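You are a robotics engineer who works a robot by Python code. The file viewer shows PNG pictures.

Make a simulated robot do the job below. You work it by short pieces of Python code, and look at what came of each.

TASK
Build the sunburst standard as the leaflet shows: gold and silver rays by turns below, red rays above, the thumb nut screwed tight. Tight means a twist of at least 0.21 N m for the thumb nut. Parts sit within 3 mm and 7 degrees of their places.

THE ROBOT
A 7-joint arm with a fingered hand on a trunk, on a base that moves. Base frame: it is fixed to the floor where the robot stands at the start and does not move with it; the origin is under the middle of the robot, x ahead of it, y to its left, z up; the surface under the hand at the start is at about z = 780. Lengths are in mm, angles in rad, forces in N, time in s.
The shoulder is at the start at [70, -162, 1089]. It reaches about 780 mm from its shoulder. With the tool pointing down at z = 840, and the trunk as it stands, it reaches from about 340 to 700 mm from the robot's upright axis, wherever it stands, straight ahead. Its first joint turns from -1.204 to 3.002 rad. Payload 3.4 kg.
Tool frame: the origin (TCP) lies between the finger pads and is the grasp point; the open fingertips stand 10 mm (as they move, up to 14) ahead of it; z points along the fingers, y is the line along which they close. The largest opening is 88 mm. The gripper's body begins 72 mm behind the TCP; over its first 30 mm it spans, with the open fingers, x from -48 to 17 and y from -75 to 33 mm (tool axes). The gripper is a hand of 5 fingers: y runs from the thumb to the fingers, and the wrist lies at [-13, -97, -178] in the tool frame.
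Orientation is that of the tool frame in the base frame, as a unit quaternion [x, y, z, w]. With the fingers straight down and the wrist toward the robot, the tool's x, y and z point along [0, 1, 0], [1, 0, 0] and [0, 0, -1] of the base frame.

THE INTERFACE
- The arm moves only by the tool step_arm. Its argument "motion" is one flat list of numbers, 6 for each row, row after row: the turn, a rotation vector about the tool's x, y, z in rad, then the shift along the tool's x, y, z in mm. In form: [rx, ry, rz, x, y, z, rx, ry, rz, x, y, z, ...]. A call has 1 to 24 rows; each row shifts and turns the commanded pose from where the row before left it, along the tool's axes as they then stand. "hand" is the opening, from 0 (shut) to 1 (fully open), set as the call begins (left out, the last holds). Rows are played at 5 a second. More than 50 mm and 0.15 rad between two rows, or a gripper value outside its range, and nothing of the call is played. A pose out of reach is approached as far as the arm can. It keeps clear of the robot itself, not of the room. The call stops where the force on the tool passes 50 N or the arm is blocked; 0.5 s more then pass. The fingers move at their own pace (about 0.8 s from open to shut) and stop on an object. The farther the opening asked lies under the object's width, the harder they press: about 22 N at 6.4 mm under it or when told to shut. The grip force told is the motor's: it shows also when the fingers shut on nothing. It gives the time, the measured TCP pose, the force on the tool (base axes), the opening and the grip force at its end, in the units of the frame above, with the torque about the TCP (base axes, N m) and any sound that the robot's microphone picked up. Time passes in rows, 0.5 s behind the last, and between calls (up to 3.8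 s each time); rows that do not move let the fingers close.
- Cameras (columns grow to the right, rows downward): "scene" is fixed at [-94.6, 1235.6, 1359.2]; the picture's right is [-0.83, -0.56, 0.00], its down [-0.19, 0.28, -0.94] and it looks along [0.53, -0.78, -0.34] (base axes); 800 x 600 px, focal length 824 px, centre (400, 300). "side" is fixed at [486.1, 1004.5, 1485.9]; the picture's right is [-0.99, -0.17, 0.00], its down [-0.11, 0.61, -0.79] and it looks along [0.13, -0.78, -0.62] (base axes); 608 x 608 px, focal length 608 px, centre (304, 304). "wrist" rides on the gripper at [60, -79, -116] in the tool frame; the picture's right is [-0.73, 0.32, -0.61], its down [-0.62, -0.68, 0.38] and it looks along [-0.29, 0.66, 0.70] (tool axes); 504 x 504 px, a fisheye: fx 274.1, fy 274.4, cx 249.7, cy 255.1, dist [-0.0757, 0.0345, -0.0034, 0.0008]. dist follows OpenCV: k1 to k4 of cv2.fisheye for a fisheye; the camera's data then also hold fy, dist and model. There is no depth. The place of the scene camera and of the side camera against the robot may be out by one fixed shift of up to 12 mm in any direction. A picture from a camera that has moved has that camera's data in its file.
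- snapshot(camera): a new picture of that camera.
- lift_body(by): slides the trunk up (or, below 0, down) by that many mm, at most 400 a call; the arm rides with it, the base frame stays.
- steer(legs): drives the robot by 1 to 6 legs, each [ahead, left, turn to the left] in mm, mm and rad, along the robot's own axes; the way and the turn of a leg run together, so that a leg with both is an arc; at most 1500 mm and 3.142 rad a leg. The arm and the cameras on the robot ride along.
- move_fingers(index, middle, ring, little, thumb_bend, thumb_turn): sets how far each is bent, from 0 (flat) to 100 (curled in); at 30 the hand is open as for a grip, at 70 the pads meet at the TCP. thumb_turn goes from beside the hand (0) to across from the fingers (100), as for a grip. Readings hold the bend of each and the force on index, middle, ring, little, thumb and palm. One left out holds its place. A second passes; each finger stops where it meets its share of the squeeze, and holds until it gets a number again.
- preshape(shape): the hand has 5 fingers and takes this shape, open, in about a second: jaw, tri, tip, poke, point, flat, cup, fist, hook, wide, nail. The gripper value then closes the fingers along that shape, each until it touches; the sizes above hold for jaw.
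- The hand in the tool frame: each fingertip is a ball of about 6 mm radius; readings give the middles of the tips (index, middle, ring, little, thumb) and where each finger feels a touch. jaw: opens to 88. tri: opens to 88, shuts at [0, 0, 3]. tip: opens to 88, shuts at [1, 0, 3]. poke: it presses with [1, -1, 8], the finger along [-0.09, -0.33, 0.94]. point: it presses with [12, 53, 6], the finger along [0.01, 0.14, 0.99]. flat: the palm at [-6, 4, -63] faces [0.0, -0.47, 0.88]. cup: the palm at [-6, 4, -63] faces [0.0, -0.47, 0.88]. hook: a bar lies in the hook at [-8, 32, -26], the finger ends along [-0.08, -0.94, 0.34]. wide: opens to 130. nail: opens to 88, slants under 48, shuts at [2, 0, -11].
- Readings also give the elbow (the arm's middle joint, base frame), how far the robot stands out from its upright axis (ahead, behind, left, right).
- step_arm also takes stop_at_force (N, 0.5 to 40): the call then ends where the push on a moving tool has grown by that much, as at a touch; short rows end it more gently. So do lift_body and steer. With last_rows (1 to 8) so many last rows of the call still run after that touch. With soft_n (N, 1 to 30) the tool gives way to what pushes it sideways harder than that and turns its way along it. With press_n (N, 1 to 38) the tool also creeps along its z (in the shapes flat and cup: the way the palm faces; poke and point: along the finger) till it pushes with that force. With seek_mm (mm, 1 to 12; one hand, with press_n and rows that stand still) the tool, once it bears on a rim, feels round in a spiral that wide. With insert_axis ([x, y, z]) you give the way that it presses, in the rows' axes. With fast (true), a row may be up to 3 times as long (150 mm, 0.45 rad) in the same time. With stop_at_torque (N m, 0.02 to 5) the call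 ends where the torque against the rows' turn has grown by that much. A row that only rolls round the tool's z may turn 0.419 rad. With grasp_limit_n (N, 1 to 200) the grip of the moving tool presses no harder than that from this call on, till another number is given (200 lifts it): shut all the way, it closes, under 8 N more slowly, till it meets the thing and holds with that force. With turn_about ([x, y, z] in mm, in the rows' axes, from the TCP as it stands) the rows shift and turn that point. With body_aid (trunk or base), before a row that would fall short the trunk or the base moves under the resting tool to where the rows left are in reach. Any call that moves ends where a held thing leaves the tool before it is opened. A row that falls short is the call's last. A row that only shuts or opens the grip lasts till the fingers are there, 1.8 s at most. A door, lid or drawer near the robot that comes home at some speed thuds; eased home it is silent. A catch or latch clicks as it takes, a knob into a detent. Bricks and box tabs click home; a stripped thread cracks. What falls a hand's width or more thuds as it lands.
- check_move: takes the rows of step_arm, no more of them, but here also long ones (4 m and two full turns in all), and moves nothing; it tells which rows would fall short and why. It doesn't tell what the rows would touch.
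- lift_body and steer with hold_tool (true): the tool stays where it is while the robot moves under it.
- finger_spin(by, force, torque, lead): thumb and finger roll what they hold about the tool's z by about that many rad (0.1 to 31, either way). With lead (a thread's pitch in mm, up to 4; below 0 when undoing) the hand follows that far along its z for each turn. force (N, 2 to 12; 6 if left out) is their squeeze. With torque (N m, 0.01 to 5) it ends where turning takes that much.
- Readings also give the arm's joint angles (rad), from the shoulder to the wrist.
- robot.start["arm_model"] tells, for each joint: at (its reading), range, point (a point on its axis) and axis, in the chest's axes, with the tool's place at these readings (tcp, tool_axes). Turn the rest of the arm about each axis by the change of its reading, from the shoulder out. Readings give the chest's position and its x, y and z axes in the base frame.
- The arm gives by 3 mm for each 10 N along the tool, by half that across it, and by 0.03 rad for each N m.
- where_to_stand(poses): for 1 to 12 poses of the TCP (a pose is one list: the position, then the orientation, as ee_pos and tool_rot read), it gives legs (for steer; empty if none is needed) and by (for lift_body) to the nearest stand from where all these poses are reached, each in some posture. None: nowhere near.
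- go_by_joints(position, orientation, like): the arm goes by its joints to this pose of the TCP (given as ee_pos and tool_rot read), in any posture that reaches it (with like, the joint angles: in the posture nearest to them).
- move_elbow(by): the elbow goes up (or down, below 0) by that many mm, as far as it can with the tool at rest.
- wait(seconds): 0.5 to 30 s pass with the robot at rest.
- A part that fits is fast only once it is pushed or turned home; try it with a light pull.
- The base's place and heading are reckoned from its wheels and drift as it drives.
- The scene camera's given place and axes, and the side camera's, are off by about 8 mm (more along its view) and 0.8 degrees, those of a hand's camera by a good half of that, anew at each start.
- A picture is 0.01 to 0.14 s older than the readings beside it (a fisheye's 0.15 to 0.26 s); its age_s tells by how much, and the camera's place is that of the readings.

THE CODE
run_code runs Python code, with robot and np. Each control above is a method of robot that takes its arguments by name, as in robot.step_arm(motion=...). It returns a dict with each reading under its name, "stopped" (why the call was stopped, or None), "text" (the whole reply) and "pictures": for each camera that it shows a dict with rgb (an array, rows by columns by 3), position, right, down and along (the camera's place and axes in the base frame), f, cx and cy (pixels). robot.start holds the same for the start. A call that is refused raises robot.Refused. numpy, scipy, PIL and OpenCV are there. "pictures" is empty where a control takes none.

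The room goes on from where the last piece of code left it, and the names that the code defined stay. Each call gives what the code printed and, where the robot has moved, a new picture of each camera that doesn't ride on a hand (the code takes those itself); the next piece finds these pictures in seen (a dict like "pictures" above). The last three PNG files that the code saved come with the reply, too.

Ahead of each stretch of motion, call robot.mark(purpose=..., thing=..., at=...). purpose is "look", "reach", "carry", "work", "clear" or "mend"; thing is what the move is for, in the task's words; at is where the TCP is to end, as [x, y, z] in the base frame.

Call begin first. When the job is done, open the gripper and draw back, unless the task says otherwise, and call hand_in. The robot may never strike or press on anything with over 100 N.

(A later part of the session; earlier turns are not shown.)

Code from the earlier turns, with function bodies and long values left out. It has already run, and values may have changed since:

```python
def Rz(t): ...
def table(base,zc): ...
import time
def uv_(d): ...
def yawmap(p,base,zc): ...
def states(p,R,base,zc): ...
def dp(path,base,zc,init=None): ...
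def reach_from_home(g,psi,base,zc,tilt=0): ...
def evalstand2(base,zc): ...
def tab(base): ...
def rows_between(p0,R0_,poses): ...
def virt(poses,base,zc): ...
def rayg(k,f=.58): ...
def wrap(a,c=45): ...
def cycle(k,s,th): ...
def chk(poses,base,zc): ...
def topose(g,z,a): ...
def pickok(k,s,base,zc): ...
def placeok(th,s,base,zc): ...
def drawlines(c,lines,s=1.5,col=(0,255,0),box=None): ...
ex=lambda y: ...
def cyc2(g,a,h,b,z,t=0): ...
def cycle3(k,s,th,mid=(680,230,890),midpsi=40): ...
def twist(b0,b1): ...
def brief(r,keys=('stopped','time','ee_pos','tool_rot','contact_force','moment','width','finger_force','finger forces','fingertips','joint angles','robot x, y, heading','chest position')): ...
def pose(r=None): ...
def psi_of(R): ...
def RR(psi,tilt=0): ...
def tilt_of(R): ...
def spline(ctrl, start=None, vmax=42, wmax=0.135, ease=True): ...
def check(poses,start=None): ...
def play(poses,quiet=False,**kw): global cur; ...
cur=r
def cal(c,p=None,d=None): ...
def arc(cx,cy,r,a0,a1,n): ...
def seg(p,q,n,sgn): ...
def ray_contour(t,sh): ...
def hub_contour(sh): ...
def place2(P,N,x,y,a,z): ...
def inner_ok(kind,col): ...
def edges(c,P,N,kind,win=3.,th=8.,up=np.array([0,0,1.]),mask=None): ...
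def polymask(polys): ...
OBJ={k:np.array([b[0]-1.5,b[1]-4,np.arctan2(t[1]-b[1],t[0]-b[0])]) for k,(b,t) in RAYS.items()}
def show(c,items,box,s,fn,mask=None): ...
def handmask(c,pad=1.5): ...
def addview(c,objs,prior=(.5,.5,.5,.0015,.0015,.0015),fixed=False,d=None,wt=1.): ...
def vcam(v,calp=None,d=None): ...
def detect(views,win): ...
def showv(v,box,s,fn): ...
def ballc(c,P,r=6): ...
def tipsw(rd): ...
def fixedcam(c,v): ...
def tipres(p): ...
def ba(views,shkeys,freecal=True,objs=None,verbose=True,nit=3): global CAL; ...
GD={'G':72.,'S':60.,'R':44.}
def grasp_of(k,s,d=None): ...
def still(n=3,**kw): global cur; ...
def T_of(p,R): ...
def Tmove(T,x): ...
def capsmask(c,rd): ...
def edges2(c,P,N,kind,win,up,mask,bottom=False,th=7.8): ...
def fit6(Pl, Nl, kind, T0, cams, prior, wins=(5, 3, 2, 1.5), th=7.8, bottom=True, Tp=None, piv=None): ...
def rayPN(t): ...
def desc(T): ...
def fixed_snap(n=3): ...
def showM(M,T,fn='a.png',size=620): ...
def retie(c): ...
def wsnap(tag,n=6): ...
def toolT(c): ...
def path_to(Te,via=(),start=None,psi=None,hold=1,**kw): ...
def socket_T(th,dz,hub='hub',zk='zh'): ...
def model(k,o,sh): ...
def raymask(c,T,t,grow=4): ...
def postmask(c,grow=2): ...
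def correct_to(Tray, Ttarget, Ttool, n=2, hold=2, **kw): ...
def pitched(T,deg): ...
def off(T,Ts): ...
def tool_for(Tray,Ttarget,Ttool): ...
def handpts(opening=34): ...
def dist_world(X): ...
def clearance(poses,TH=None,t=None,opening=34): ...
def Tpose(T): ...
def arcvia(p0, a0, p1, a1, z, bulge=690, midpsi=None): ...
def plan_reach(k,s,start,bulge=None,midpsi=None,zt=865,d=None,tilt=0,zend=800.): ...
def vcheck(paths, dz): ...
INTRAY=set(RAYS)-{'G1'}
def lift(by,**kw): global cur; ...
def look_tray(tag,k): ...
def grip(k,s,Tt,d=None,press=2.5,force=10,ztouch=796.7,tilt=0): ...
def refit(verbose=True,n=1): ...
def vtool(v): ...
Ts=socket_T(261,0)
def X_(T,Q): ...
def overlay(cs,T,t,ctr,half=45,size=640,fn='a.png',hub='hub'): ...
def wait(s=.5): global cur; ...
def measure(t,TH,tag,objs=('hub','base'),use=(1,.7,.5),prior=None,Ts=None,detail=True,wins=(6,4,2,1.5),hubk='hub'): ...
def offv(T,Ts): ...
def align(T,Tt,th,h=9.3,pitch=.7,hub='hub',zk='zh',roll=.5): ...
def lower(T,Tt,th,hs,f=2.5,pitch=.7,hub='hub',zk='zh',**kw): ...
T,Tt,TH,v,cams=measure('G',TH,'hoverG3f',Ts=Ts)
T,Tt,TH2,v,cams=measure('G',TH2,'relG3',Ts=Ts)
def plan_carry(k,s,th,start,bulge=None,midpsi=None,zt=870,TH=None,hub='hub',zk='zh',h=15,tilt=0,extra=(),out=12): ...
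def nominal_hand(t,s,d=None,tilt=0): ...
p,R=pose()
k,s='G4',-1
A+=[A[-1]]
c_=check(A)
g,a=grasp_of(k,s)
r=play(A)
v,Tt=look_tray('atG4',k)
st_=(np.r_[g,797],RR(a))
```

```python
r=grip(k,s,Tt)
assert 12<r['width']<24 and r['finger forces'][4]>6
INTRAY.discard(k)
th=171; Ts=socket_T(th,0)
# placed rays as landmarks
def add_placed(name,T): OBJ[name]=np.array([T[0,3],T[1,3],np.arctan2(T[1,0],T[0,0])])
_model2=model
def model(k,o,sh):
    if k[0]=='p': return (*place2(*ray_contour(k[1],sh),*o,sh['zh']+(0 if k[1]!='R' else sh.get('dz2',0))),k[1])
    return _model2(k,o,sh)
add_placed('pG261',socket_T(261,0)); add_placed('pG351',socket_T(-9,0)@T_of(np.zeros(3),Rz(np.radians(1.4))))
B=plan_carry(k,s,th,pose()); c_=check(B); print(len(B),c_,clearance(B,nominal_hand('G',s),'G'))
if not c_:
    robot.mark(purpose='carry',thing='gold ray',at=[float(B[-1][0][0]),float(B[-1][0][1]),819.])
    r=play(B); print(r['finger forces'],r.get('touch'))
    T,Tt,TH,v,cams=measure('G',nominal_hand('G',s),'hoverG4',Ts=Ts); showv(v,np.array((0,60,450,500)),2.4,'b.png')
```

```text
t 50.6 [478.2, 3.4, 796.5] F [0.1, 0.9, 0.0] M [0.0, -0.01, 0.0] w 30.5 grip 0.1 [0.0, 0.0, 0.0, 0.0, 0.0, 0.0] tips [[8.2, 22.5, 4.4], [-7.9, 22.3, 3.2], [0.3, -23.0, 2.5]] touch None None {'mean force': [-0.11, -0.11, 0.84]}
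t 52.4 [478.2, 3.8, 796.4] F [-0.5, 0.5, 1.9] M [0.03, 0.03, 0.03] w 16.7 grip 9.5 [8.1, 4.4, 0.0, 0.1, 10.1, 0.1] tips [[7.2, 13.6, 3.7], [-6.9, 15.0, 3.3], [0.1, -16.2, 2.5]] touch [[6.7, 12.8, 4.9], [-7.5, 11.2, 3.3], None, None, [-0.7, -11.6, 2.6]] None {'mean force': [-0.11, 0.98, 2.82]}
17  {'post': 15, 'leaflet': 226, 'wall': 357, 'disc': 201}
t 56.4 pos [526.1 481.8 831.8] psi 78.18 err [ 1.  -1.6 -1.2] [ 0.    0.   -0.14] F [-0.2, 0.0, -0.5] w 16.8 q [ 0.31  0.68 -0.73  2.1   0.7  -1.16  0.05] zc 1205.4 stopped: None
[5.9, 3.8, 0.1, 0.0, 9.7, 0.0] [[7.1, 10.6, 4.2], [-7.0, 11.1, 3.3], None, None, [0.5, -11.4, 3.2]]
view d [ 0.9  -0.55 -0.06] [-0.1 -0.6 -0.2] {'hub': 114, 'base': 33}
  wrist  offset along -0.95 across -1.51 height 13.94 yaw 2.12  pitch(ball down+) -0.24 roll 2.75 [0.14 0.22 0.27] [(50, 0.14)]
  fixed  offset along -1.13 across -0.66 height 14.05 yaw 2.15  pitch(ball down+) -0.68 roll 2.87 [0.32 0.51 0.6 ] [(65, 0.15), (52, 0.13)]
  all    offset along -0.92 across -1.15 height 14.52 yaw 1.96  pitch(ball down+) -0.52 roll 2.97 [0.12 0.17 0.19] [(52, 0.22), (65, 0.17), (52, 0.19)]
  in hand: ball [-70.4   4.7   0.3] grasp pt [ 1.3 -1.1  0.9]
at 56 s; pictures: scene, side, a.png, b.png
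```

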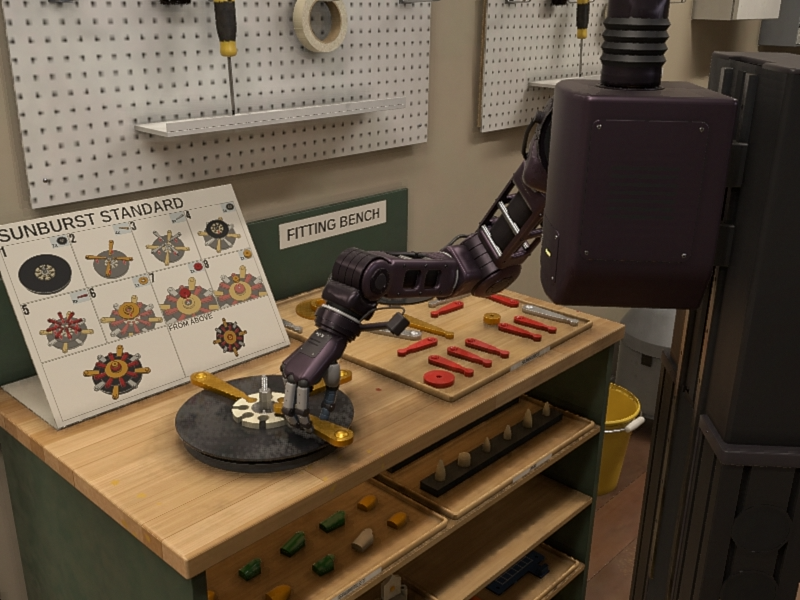

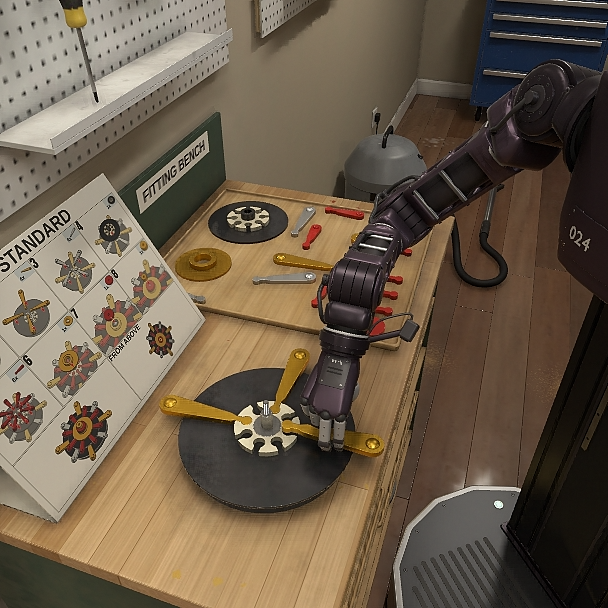

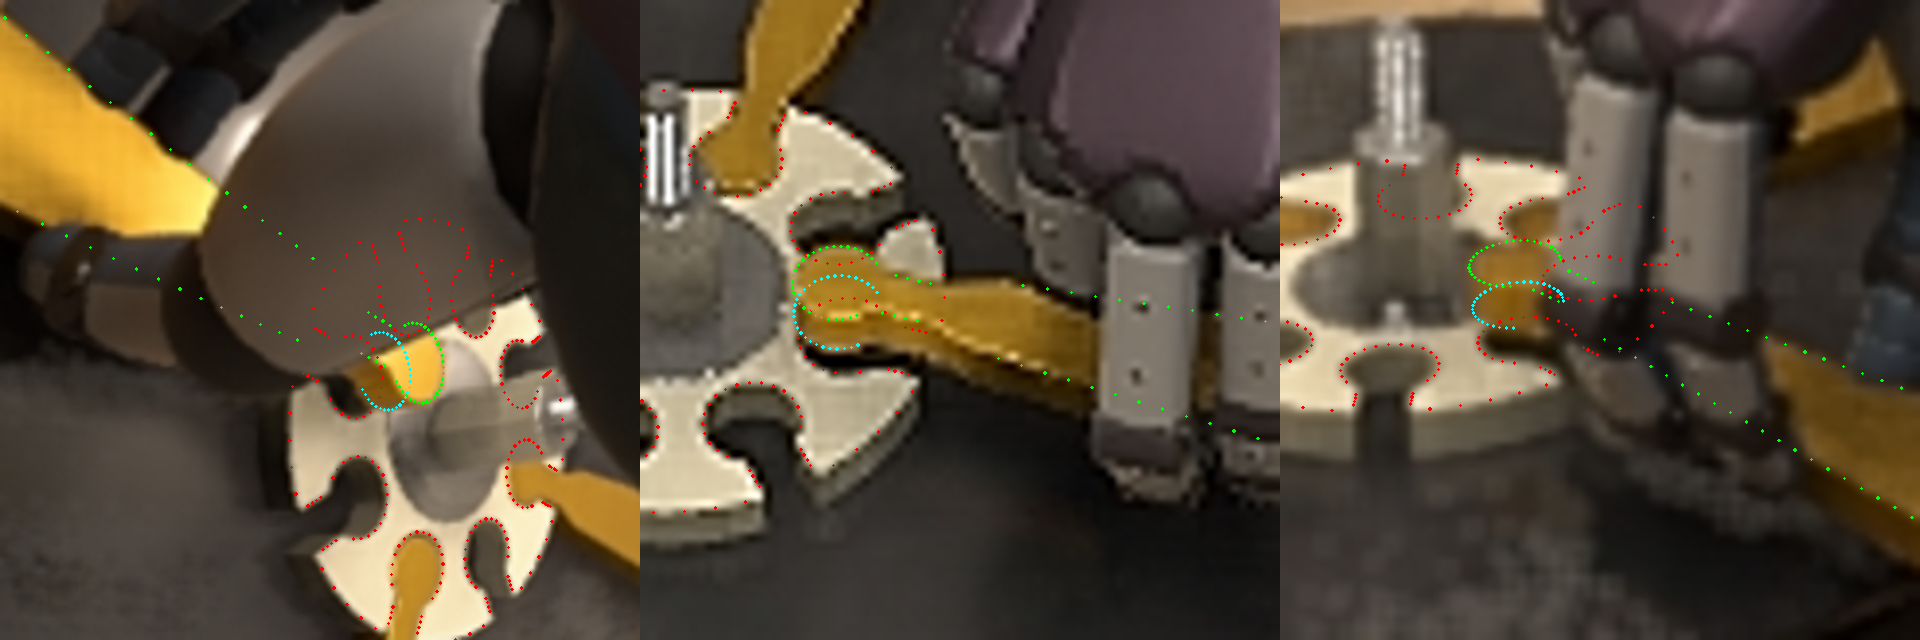

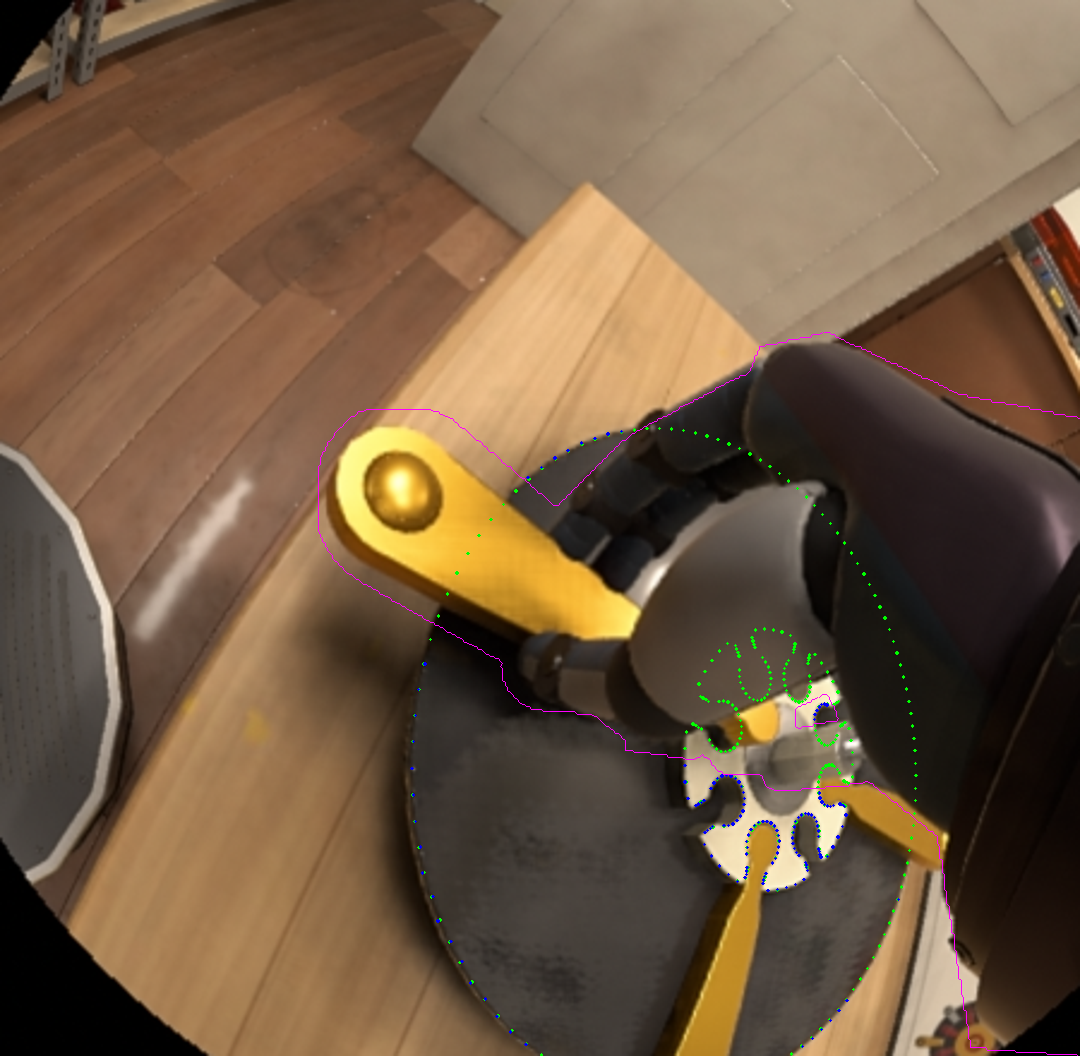

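```python
print('elbow',cur['elbow'])
def seat(t,th,T,Tt,TH,tag,hub='hub',zk='zh',objs=('hub','base'),tol=1.3,**kw):
    Ts=socket_T(th,0,hub,zk)
    r=align(T,Tt,th,hub=hub,zk=zk)
    if r is None: return T,Tt,TH,False
    T,Tt,TH,v,cams=measure(t,TH,tag+'b',objs=objs,Ts=Ts,hubk=hub,**kw)
    o=offv(T,Ts)
    if np.hypot(*o[:2])>tol: return T,Tt,TH,False
    r=lower(T,Tt,th,[min(9.,o[2]),8.2,6.5,4.5,2,-0.3] if o[2]>8.2 else [o[2],6.5,4.5,2,-.3],pitch=1.,hub=hub,zk=zk); print(r['finger forces'],r.get('touch'))
    T,Tt,TH,v,cams=measure(t,TH,tag+'dn',objs=objs,Ts=Ts,hubk=hub,**kw)
    return T,Tt,TH,offv(T,Ts)[2]<4.5
T,Tt,TH,ok=seat('G',th,T,Tt,TH,'G4'); print(ok)
```

```text
elbow [457.4, 131.7, 970.1]
t 57.3 pos [525.7 482.5 828.7] psi 76.43 err [ 0.3 -0.7  0.6] [-0.14  0.12  0.23] F [-0.2, -0.4, -0.2] w 16.8 q [ 0.29  0.68 -0.71  2.09  0.69 -1.12  0.07] zc 1205.4 stopped: None
view d [-0.   -0.03 -0.17] [ 0.  -0.4  0.3] {'hub': 110, 'base': 33}
  wrist  offset along 0.57 across -0.03 height 9.85 yaw 0.15  pitch(ball down+) 0.61 roll 1.84 [0.14 0.27 0.23] [(50, 0.13)]
  fixed  offset along 0.60 across -0.08 height 9.05 yaw 0.60  pitch(ball down+) 0.43 roll 1.74 [0.32 0.49 0.57] [(68, 0.13), (52, 0.13)]
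  all    offset along 0.61 across -0.37 height 9.46 yaw 0.27  pitch(ball down+) 0.68 roll 1.71 [0.12 0.18 0.21] [(49, 0.21), (67, 0.17), (52, 0.27)]
  in hand: ball [-70.4   4.9   0.4] grasp pt [ 1.3 -0.8  1.3]
t 59.3 pos [525.7 481.8 818.1] psi 75.85 err [-0.6 -0.6 -1.2] [-0.04 -0.19 -0.31] F [-0.2, -1.1, -0.2] w 15.7 q [ 0.27  0.67 -0.72  2.07  0.68 -1.1   0.07] zc 1205.4 stopped: None
[5.8, 3.7, 0.0, 0.0, 9.6, 0.0] [[8.2, 10.7, 3.7], [-6.8, 11.5, 3.0], None, None, [0.0, -11.8, 2.9]]
view d [0.84 0.61 0.57] [ 1.1 -1.3  0.8] {'hub': 103, 'base': 35}
  wrist  offset along -0.28 across 0.43 height 0.46 yaw -0.48  pitch(ball down+) 0.24 roll 1.77 [0.14 0.26 0.23] [(51, 0.17)]
  fixed  offset along -0.16 across 0.39 height 0.45 yaw 0.41  pitch(ball down+) -0.28 roll 1.72 [0.39 0.62 0.78] [(52, 0.13), (40, 0.11)]
  all    offset along -0.24 across 0.42 height 0.49 yaw -0.35  pitch(ball down+) 0.45 roll 1.86 [0.13 0.2  0.2 ] [(51, 0.17), (49, 0.13), (38, 0.29)]
  in hand: ball [-70.4   4.6  -0.3] grasp pt [ 1.4 -1.1  0.8]
True
at 59 s; pictures: scene, side, a.png
```

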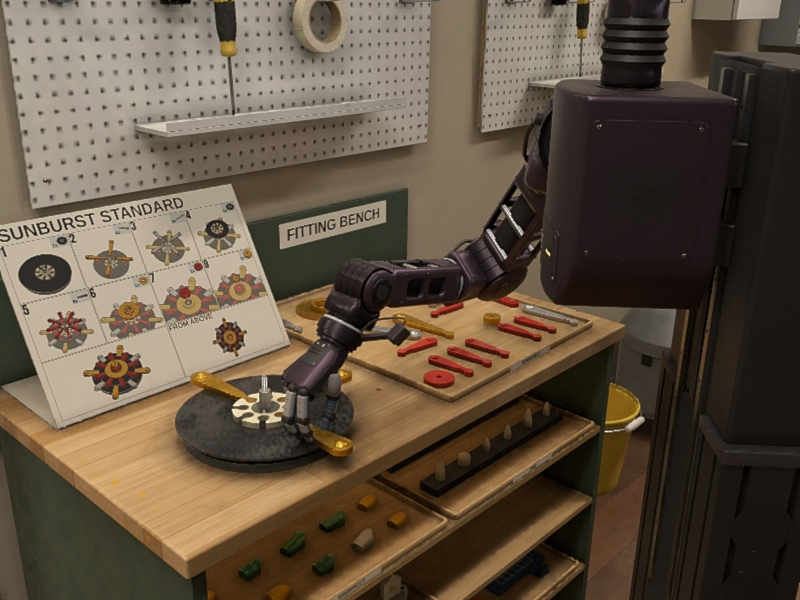

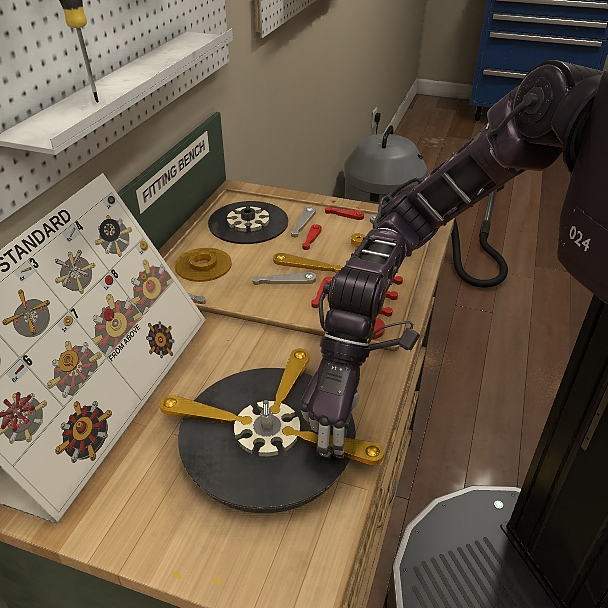

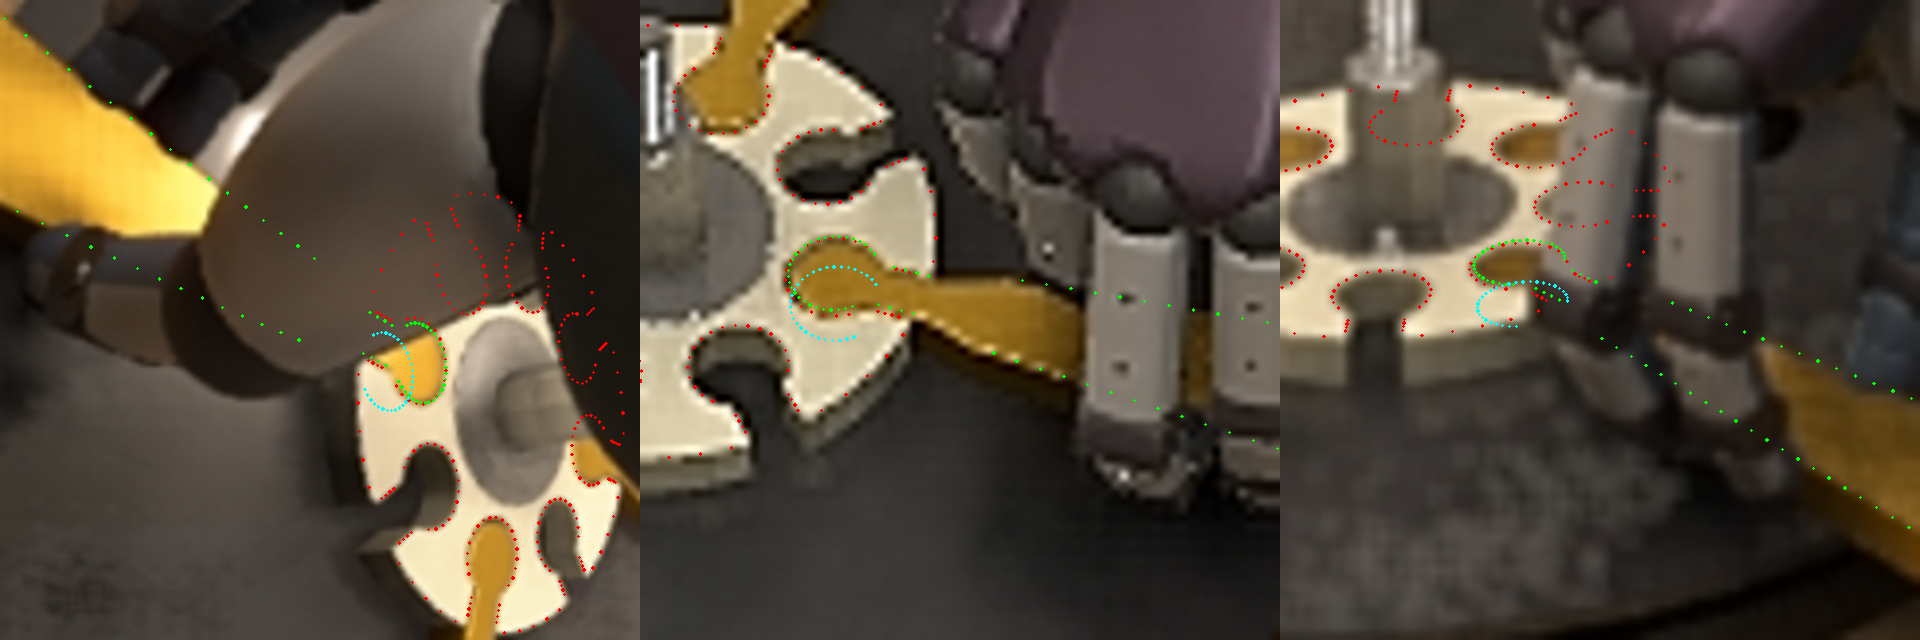

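```python
def release(t,TH,Ts,tag,hand=0.36,thing='gold ray',**kw):
    p,R=pose(); robot.mark(purpose='clear',thing=thing,at=[float(p[0]),float(p[1]),870.])
    still(2,hand=hand); return measure(t,TH,tag,Ts=Ts,**kw)
T,Tt,TH2,v,cams=release('G',TH,Ts,'relG4'); add_placed('pG171',T)
def plen(P): return sum(np.linalg.norm(a[0]-b[0]) for a,b in zip(P[:-1],P[1:]))
def reach_opts(k,s,start,**kw):
    out=[]
    for bulge,mid in ((None,None),(640,None),(690,None),(690,45),(660,20),(720,20)):
        for zt in (865,885,910):
            A=plan_reach(k,s,start,bulge,mid,zt,zend=802,**kw); cl=clearance([start]+A)
            if min(cl.values())>=8: out.append((len(A)+plen(A)/100,(bulge,mid,zt),A)); break
    return sorted(out,key=lambda x:x[0])
def carry_opts(k,s,th,start,**kw):
    out=[]; TH=kw.get('TH'); TH=nominal_hand(k[0],s,None,kw.get('tilt',0)) if TH is None else TH
    for bulge,mid in ((None,None),(640,None),(690,None),(690,45),(660,20),(720,20),(740,0)):
        for zt in (870,885,900,915):
            B=plan_carry(k,s,th,start,bulge,mid,zt,**kw); cl=clearance(B,TH,k[0],24)
            if min(cl.values())>=8: out.append((len(B)+plen(B)/100,(bulge,mid,zt),B)); break
    return sorted(out,key=lambda x:x[0])
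p,R=pose(); k,s,th='G2',-1,81; t0=time.time()
for dz in (0,50):
    st_=(p+[0,0,dz],R); RO=reach_opts(k,s,st_); CO=carry_opts(k,s,th,RO[0][2][-1])
    for sc,par,A in RO:
        c_=vcheck([A],dz); print(dz,'reach',par,round(sc,1),c_[:90])
        if not c_:
            for sc2,par2,B in CO: print('     carry',par2,round(sc2,1),vcheck([A,B],dz)[:90])
            break
print(time.time()-t0)
```

```text
t 60.7 [526.1, 482.3, 818.1] F [-0.5, -0.5, -0.8] M [-0.01, 0.0, 0.02] w 32.1 grip 0.1 [0.0, 0.0, 0.1, 0.0, 0.0, 0.0] tips [[6.8, 21.8, 2.9], [-7.0, 21.2, 2.6], [-1.0, -23.4, 2.3]] touch None None {'mean force': [0.17, -0.14, -0.1]}
view d [0.66 0.46 0.19] [ 0.7 -0.7  0.5] {'hub': 103, 'base': 33}
  wrist  offset along -0.49 across -0.35 height 0.59 yaw 0.36  pitch(ball down+) -0.04 roll 2.98 [0.13 0.24 0.22] [(60, 0.14)]
  fixed  offset along -0.52 across 0.47 height 0.18 yaw 0.17  pitch(ball down+) -0.42 roll 1.52 [0.37 0.63 0.76] [(52, 0.16), (49, 0.1)]
  all    offset along -0.46 across -0.14 height 0.64 yaw 0.09  pitch(ball down+) -0.29 roll 2.28 [0.12 0.19 0.18] [(62, 0.16), (52, 0.27), (49, 0.22)]
  in hand: ball [-70.5   4.8  -1. ] grasp pt [ 1.2 -1.4  1.1]
0 reach (None, None, 865) 29.9 row 13, 14, 15, 16, 17, 18, 19, 20 (row 13: joint 3, 6 at its end (1 is at the shoulder); 
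0 reach (640, None, 865) 31.1 row 17, 18, 19, 20 (row 17: joint 3, 6 at its end (1 is at the shoulder); short by 17.0 mm
0 reach (660, 20, 865) 31.1 
     carry (640, None, 915) 26.3 row 13, 14, 15, 16, 17, 18, 19, 20 (row 13: joint 3, 6 at its end (1 is at the shoulder); 
     carry (690, None, 915) 26.3 row 13, 14, 15, 16, 17, 18 (row 13: joint 3, 6 at its end (1 is at the shoulder); short by
     carry (740, 0, 915) 31.5 row 14 (row 14: joint 3, 6 at its end (1 is at the shoulder); short by 20.0 mm and 0.14 ra
     carry (660, 20, 915) 33.3 row 14, 15, 16 (row 14: joint 3, 6 at its end (1 is at the shoulder); short by 25.0 mm and
     carry (720, 20, 915) 33.4 row 14 (row 14: joint 3, 6 at its end (1 is at the shoulder); short by 9.0 mm and 0.07 rad
     carry (690, 45, 915) 36.3 row 14 (row 14: joint 3, 6 at its end (1 is at the shoulder); short by 15.0 mm and 0.122 r
50 reach (None, None, 865) 29.7 
     carry (640, None, 915) 26.3 
     carry (690, None, 915) 26.3 
     carry (740, 0, 915) 31.5 
     carry (660, 20, 915) 33.3 
     carry (720, 20, 915) 33.4 
     carry (690, 45, 915) 36.3 
19.184364080429077
at 61 s; pictures: scene, side, a.png
```

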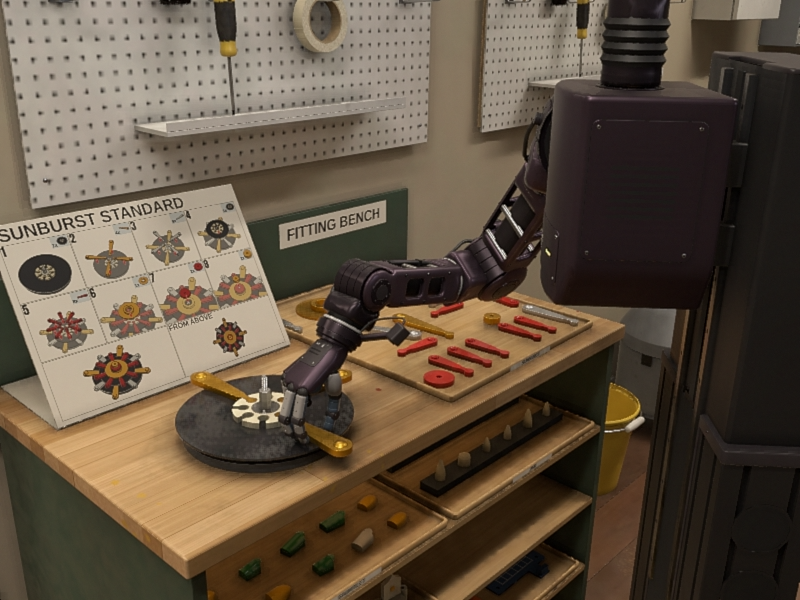

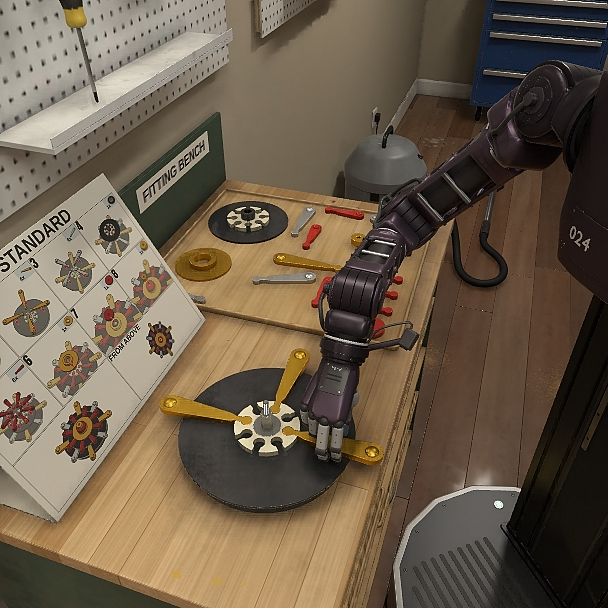

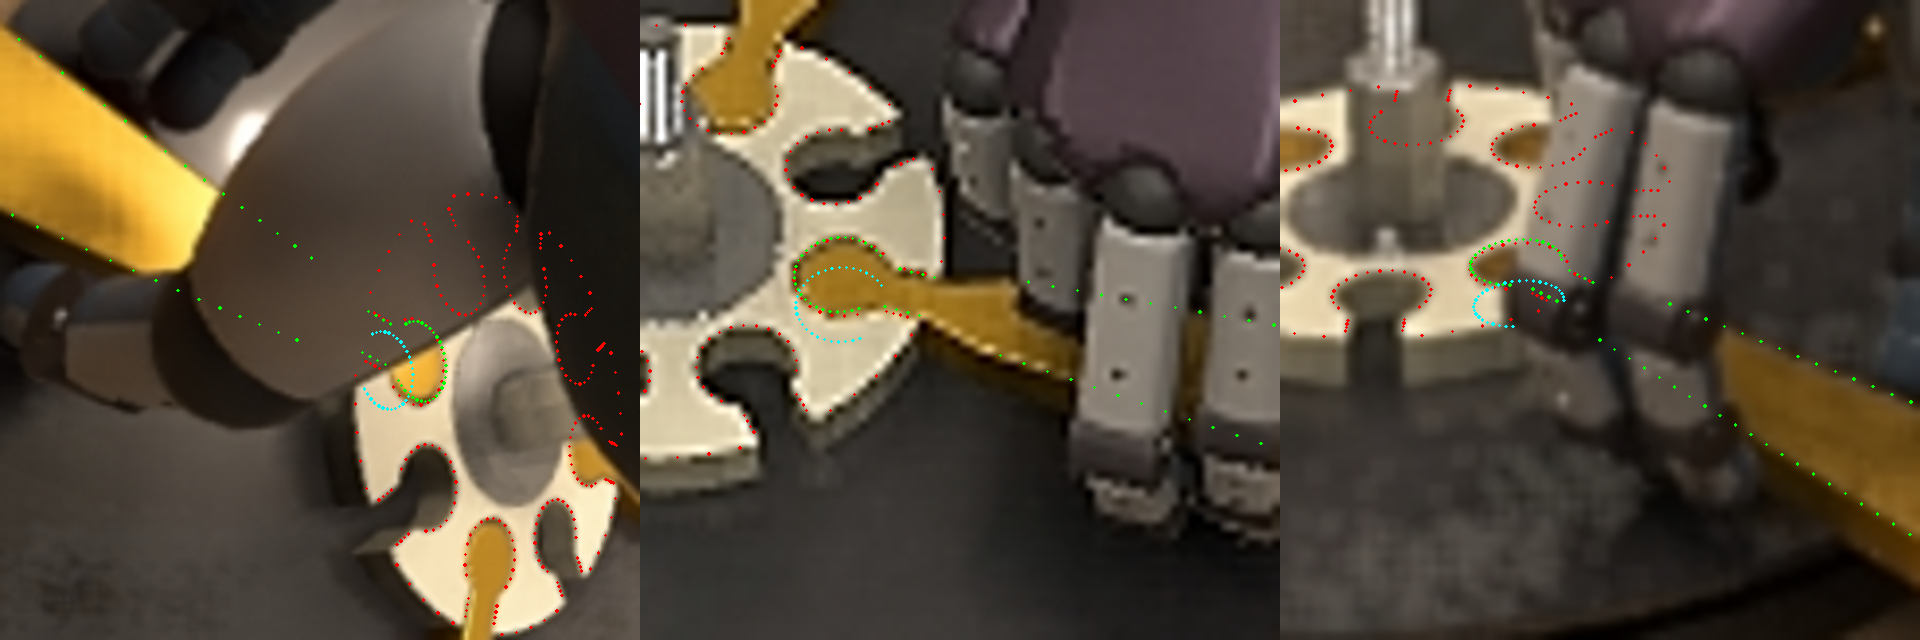

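```python
def go_reach(k,s,thing,**kw):
    RO=reach_opts(k,s,pose(),**kw)
    for sc,par,A in RO:
        c_=check(A)
        if not c_: break
        print('  short',par,c_[:80])
    else: raise Exception('no reach')
    g,a=grasp_of(k,s,kw.get('d')); print('reach',par,len(A),clearance([pose()]+A))
    robot.mark(purpose='reach',thing=thing,at=[float(g[0]),float(g[1]),797.])
    A=A+[A[-1]]; r=play(A); assert not r['stopped']; print('elbow',r['elbow'])
    v,Tt=look_tray('at'+k,k); print(Tt[:3,3].round(1),g.round(1),round(a,1)); return v,Tt
lift(52)
v,Tt=go_reach(k,s,'gold ray')
```

```text
lift [524.9, 481.8, 870.0] [146.4, 346.1, 1255.5] None
reach (None, None, 865) 25 {'post': 46, 'leaflet': 144, 'wall': 182, 'disc': 119}
t 68.2 pos [643.7  27.8 801.5] psi -103.90 err [ 2.   2.3 -0.5] [0.37 0.19 0.22] F [1.5, 0.0, -0.8] w 32.1 q [ 0.54  0.04  1.26  1.4  -1.08 -1.32  1.16] zc 1255.4 stopped: None
elbow [449.2, 288.2, 997.9]
view d [-0.44 -2.06  0.25] [-1.4  1.4 -0. ] {'S2': 91, 'G2': 53, 'S1': 92, 'R7': 41, 'R6': 28}
[643.1  25.6 801.9] [641.7  25.5] -104.1
at 68 s; pictures: scene, side, a.png
```

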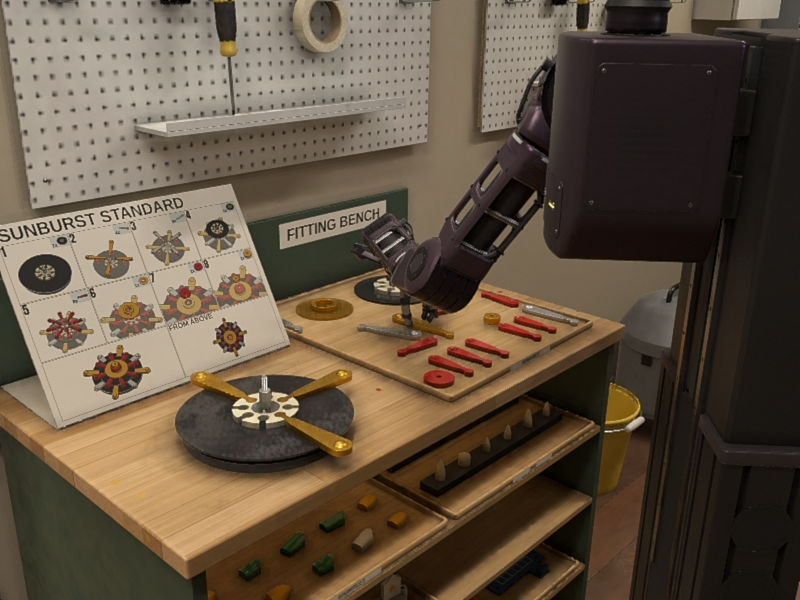

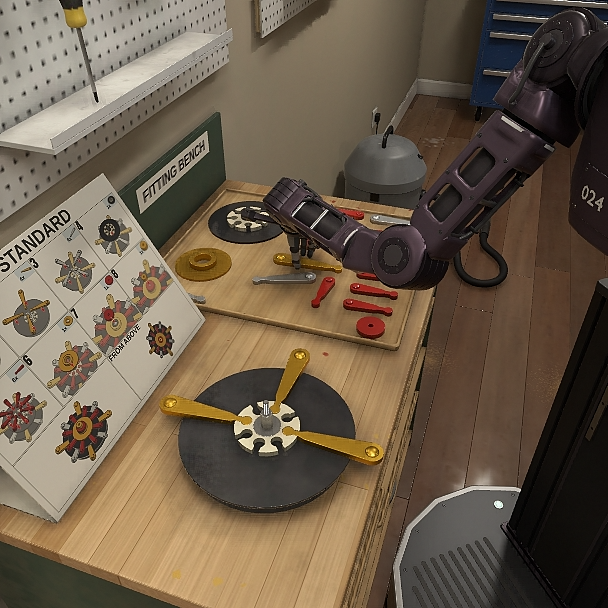

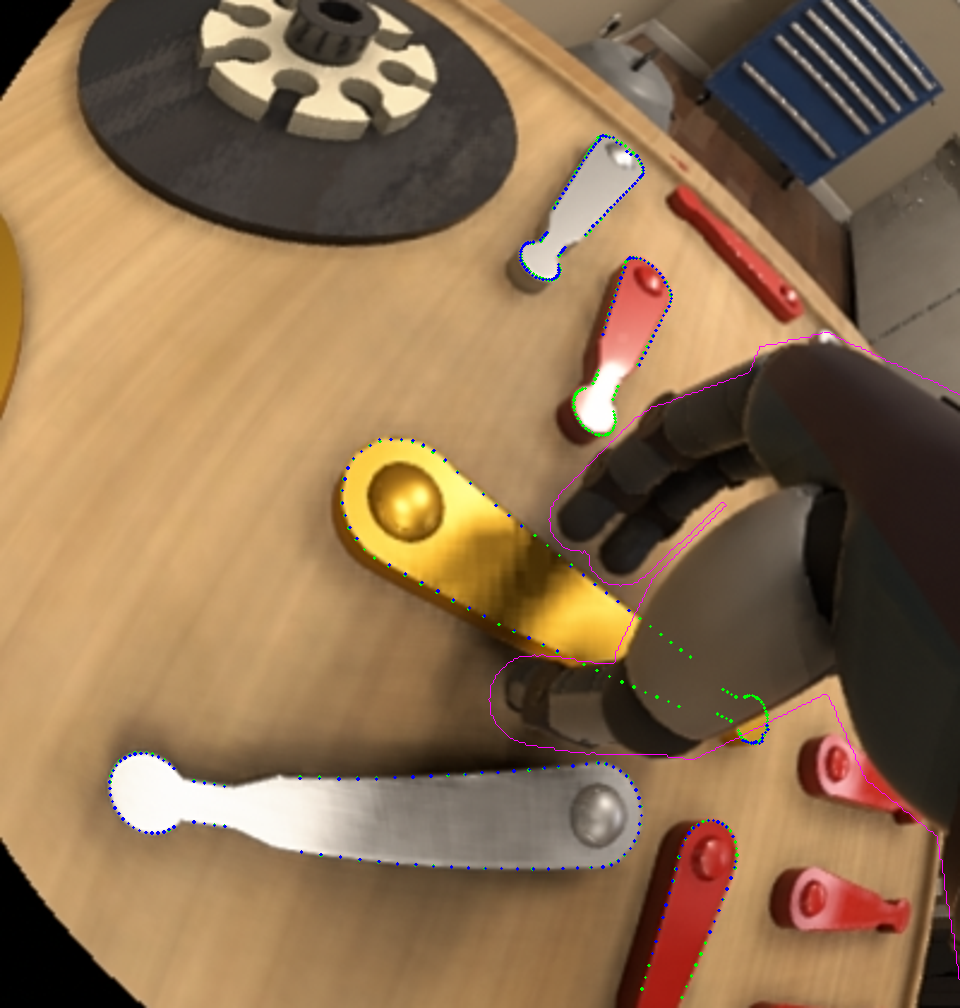

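```python
def go_carry(k,s,th,thing,objs=('hub','base'),hub='hub',zk='zh',**kw):
    CO=carry_opts(k,s,th,pose(),hub=hub,zk=zk,**kw); TH0=nominal_hand(k[0],s,None,kw.get('tilt',0)) if kw.get('TH') is None else kw['TH']
    for sc,par,B in CO:
        c_=check(B)
        if not c_: break
        print('  short',par,c_[:80])
    else: raise Exception('no carry')
    print('carry',par,len(B),clearance(B,TH0,k[0],24)); INTRAY.discard(k)
    robot.mark(purpose='carry',thing=thing,at=[float(B[-1][0][0]),float(B[-1][0][1]),float(B[-1][0][2]-15)])
    r=play(B); print(r['finger forces'],r.get('touch'),'elbow',r['elbow']); assert not r['stopped']
    return measure(k[0],TH0,'hover'+k,objs=objs,Ts=socket_T(th,0,hub,zk),hubk=hub)
r=grip(k,s,Tt)
assert 12<r['width']<24 and r['finger forces'][4]>6
Ts=socket_T(th,0)
T,Tt,TH,v,cams=go_carry(k,s,th,'gold ray')
```

```text
t 69.8 [641.3, 27.3, 796.2] F [-0.6, -0.7, 3.1] M [0.1, -0.04, -0.01] w 32.3 grip 0.1 [0.2, 0.2, 0.0, 0.1, 3.1, 0.0] tips [[6.8, 21.8, 2.9], [-7.0, 21.2, 2.6], [0.4, -22.3, 3.1]] touch [None, [-10.3, 20.0, 10.0], None, None, [2.7, -27.1, 10.3]] None {'mean force': [0.2, 0.18, 1.9]}
t 71.2 [640.9, 27.1, 796.2] F [0.5, 0.5, 1.0] M [0.01, -0.03, 0.01] w 18.8 grip 10.0 [6.0, 4.3, 0.1, 0.0, 10.0, 0.0] tips [[8.1, 13.4, 3.5], [-7.0, 13.1, 2.3], [-0.1, -16.6, 2.1]] touch [[8.0, 9.7, 4.2], [-7.5, 9.2, 2.3], None, None, [0.8, -15.2, 3.4]] None {'mean force': [0.46, 0.74, 2.65]}
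  short (640, None, 915) row 9, 10, 11, 12, 13, 14, 15 (row 9: joint 2, 3 at its end (1 is at the shoulde
  short (690, None, 915) row 10, 11, 12, 13, 14, 15, 16 (row 10: joint 2, 3, 5 at its end (1 is at the sh
  short (740, 0, 915) row 17, 18, 19, 20, 21, 22, 23, 24 (row 17: joint 2, 3 at its end (1 is at the s
  short (660, 20, 915) row 16, 17, 18, 19, 20, 21, 22, 23, 24 (row 16: joint 2, 3 at its end (1 is at t
  short (720, 20, 915) row 17, 18, 19, 20, 21, 22, 23, 24 (row 17: joint 2, 3 at its end (1 is at the s
  short (690, 45, 915) row 18, 19, 20, 21, 22, 23, 24 (row 18: joint 2, 3 at its end (1 is at the shoul
Traceback (most recent call last):
  File "code55", line 16, in <module>
    T,Tt,TH,v,cams=go_carry(k,s,th,'gold ray')
                   ~~~~~~~~^^^^^^^^^^^^^^^^^^^
  File "code55", line 8, in go_carry
    else: raise Exception('no carry')
          ^^^^^^^^^^^^^^^^^^^^^^^^^^^
Exception: no carry
at 71 s; pictures: scene, side
```

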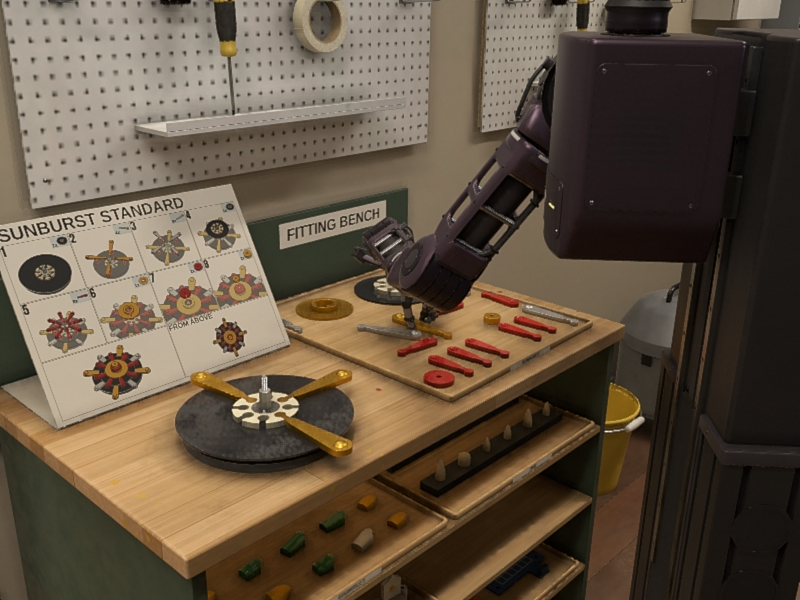

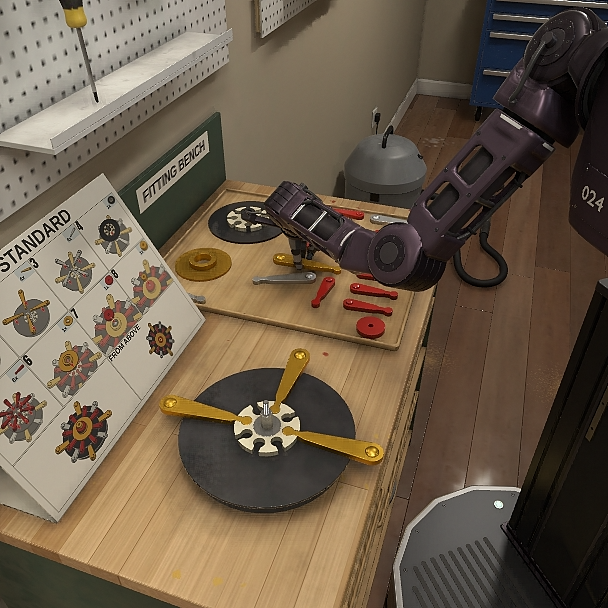

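```python
rng=np.random.default_rng(0)
def rand_carry(k,s,th,start,hub='hub',zk='zh',h=15,tilt=0,TH=None):
    TH=nominal_hand(k[0],s,None,tilt) if TH is None else TH; Te=socket_T(th,h,hub,zk)@np.linalg.inv(TH); p0,R0_=start; a0=wrap(psi_of(R0_)); a=wrap(psi_of(Te[:3,:3])); pe=Te[:3,3]
    via=[]; lift_=[]
    if p0[2]<830: lift_=[(p0+[0,0,6],R0_)]; via.append((p0[0],p0[1],845,a0,tilt))
    f=rng.uniform(.25,.6); m=p0+(pe-p0)*f; via.append((rng.uniform(560,760),m[1],rng.uniform(845,880),a0+(a-a0)*rng.uniform(.1,1.0)+rng.uniform(0,50)*(rng.random()<.5),tilt))
    if rng.random()<.7:
        m=p0+(pe-p0)*rng.uniform(.7,.9); via.append((m[0]+rng.uniform(-130,130),m[1],rng.uniform(850,915),a+rng.uniform(-10,40),tilt))
    o=rng.uniform(8,40)*uv_(th); via.append((pe[0]+o[0],pe[1]+o[1],rng.uniform(860,915),a,tilt))
    return lift_+path_to(Te,via,lift_[-1] if lift_ else start,psi=a,hold=2),via
def search_carry(k,s,th,dz,n=150,maxchk=20,**kw):
    p,R=pose(); st_=(p+[0,0,dz],R); C=[]; TH=nominal_hand(k[0],s,None,kw.get('tilt',0))
    for i in range(n):
        B,via=rand_carry(k,s,th,st_,**kw)
        if min(clearance(B,TH,k[0],24).values())>=8: C.append((len(B)+plen(B)/100,via,B))
    C.sort(key=lambda x:x[0]); good=[]
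    for sc,via,B in C[:maxchk]:
        c_=vcheck([B],dz); print(dz,round(sc,1),np.round(via)[:,:4].tolist(),c_[c_.find('('):][:50])
        if not c_: good.append((sc,via,B))
        if len(good)>=2: break
    return good
GOOD={dz:search_carry(k,s,th,dz,maxchk=14) for dz in (0,50)}
```

```text
0 26.3 [[641.0, 27.0, 845.0, -104.0], [598.0, 272.0, 879.0, -64.0], [681.0, 486.0, 897.0, -18.0], [647.0, 586.0, 889.0, -12.0]] (row 7: joint 2, 3 at its end (1 is at the shoulde
0 27.5 [[641.0, 27.0, 845.0, -104.0], [718.0, 302.0, 879.0, -52.0], [579.0, 502.0, 915.0, -20.0], [646.0, 578.0, 886.0, -12.0]] (row 9: joint 2, 3, 5 at its end (1 is at the shou
0 28.0 [[641.0, 27.0, 845.0, -104.0], [655.0, 337.0, 876.0, -19.0], [647.0, 585.0, 909.0, -12.0]] (row 11: joint 2, 3 at its end (1 is at the should
0 28.2 [[641.0, 27.0, 845.0, -104.0], [658.0, 238.0, 869.0, -64.0], [652.0, 485.0, 903.0, 7.0], [646.0, 579.0, 895.0, -12.0]] (row 9: joint 2, 3, 5 at its end (1 is at the shou
0 28.3 [[641.0, 27.0, 845.0, -104.0], [651.0, 205.0, 875.0, -41.0], [626.0, 511.0, 904.0, -21.0], [649.0, 597.0, 882.0, -12.0]] (row 10: joint 2, 3 at its end (1 is at the should
0 28.4 [[641.0, 27.0, 845.0, -104.0], [623.0, 197.0, 858.0, -54.0], [745.0, 497.0, 855.0, -21.0], [647.0, 584.0, 882.0, -12.0]] (row 11: joint 2, 3, 5 at its end (1 is at the sho
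0 28.4 [[641.0, 27.0, 845.0, -104.0], [741.0, 336.0, 873.0, -23.0], [708.0, 475.0, 853.0, -8.0], [648.0, 586.0, 907.0, -12.0]] (row 15: the arm would meet the robot's body; shor
0 28.4 [[641.0, 27.0, 845.0, -104.0], [732.0, 237.0, 861.0, -85.0], [649.0, 498.0, 898.0, -8.0], [647.0, 582.0, 907.0, -12.0]] (row 10: joint 2, 5 at its end (1 is at the should
0 28.6 [[641.0, 27.0, 845.0, -104.0], [595.0, 183.0, 859.0, -75.0], [751.0, 428.0, 858.0, -11.0], [650.0, 603.0, 903.0, -12.0]] (row 11: joint 2, 3, 5 at its end (1 is at the sho
0 28.7 [[641.0, 27.0, 845.0, -104.0], [677.0, 331.0, 846.0, -36.0], [773.0, 493.0, 873.0, -13.0], [648.0, 587.0, 901.0, -12.0]] (row 11: joint 2, 3 at its end (1 is at the should
0 29.0 [[641.0, 27.0, 845.0, -104.0], [669.0, 295.0, 860.0, -40.0], [697.0, 478.0, 894.0, 17.0], [646.0, 577.0, 866.0, -12.0]] (row 11: joint 2, 3 at its end (1 is at the should
0 29.0 [[641.0, 27.0, 845.0, -104.0], [672.0, 220.0, 873.0, -56.0], [692.0, 441.0, 888.0, 11.0], [648.0, 589.0, 866.0, -12.0]] (row 13: joint 2, 3 at its end (1 is at the should
0 29.2 [[641.0, 27.0, 845.0, -104.0], [605.0, 331.0, 846.0, -41.0], [713.0, 426.0, 881.0, 6.0], [647.0, 584.0, 885.0, -12.0]] (row 8: joint 2, 3 at its end (1 is at the shoulde
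0 29.2 [[641.0, 27.0, 845.0, -104.0], [561.0, 212.0, 870.0, -39.0], [687.0, 417.0, 850.0, -13.0], [648.0, 588.0, 881.0, -12.0]] (row 7: the arm would meet the robot's body; short
50 24.7 [[726.0, 335.0, 871.0, -35.0], [649.0, 598.0, 879.0, -12.0]] 
50 24.8 [[706.0, 270.0, 858.0, -54.0], [680.0, 506.0, 856.0, -16.0], [646.0, 576.0, 893.0, -12.0]] (row 14: the arm would meet the robot's body; shor
50 24.8 [[618.0, 277.0, 879.0, -50.0], [699.0, 444.0, 903.0, -15.0], [646.0, 576.0, 884.0, -12.0]] (row 7: joint 2, 3 at its end (1 is at the shoulde
50 24.8 [[673.0, 310.0, 850.0, -68.0], [658.0, 482.0, 913.0, -21.0], [649.0, 597.0, 871.0, -12.0]] (row 7: joint 2, 5 at its end (1 is at the shoulde
50 25.8 [[674.0, 281.0, 857.0, -41.0], [686.0, 473.0, 857.0, -9.0], [646.0, 578.0, 910.0, -12.0]] (row 15: the arm would meet the robot's body; shor
50 25.8 [[667.0, 240.0, 847.0, -64.0], [635.0, 432.0, 910.0, -10.0], [646.0, 577.0, 912.0, -12.0]] (row 8: joint 2, 3 at its end (1 is at the shoulde
50 26.1 [[758.0, 220.0, 848.0, -51.0], [700.0, 497.0, 899.0, -6.0], [646.0, 580.0, 881.0, -12.0]]
at 71 s; pictures: scene, side
```

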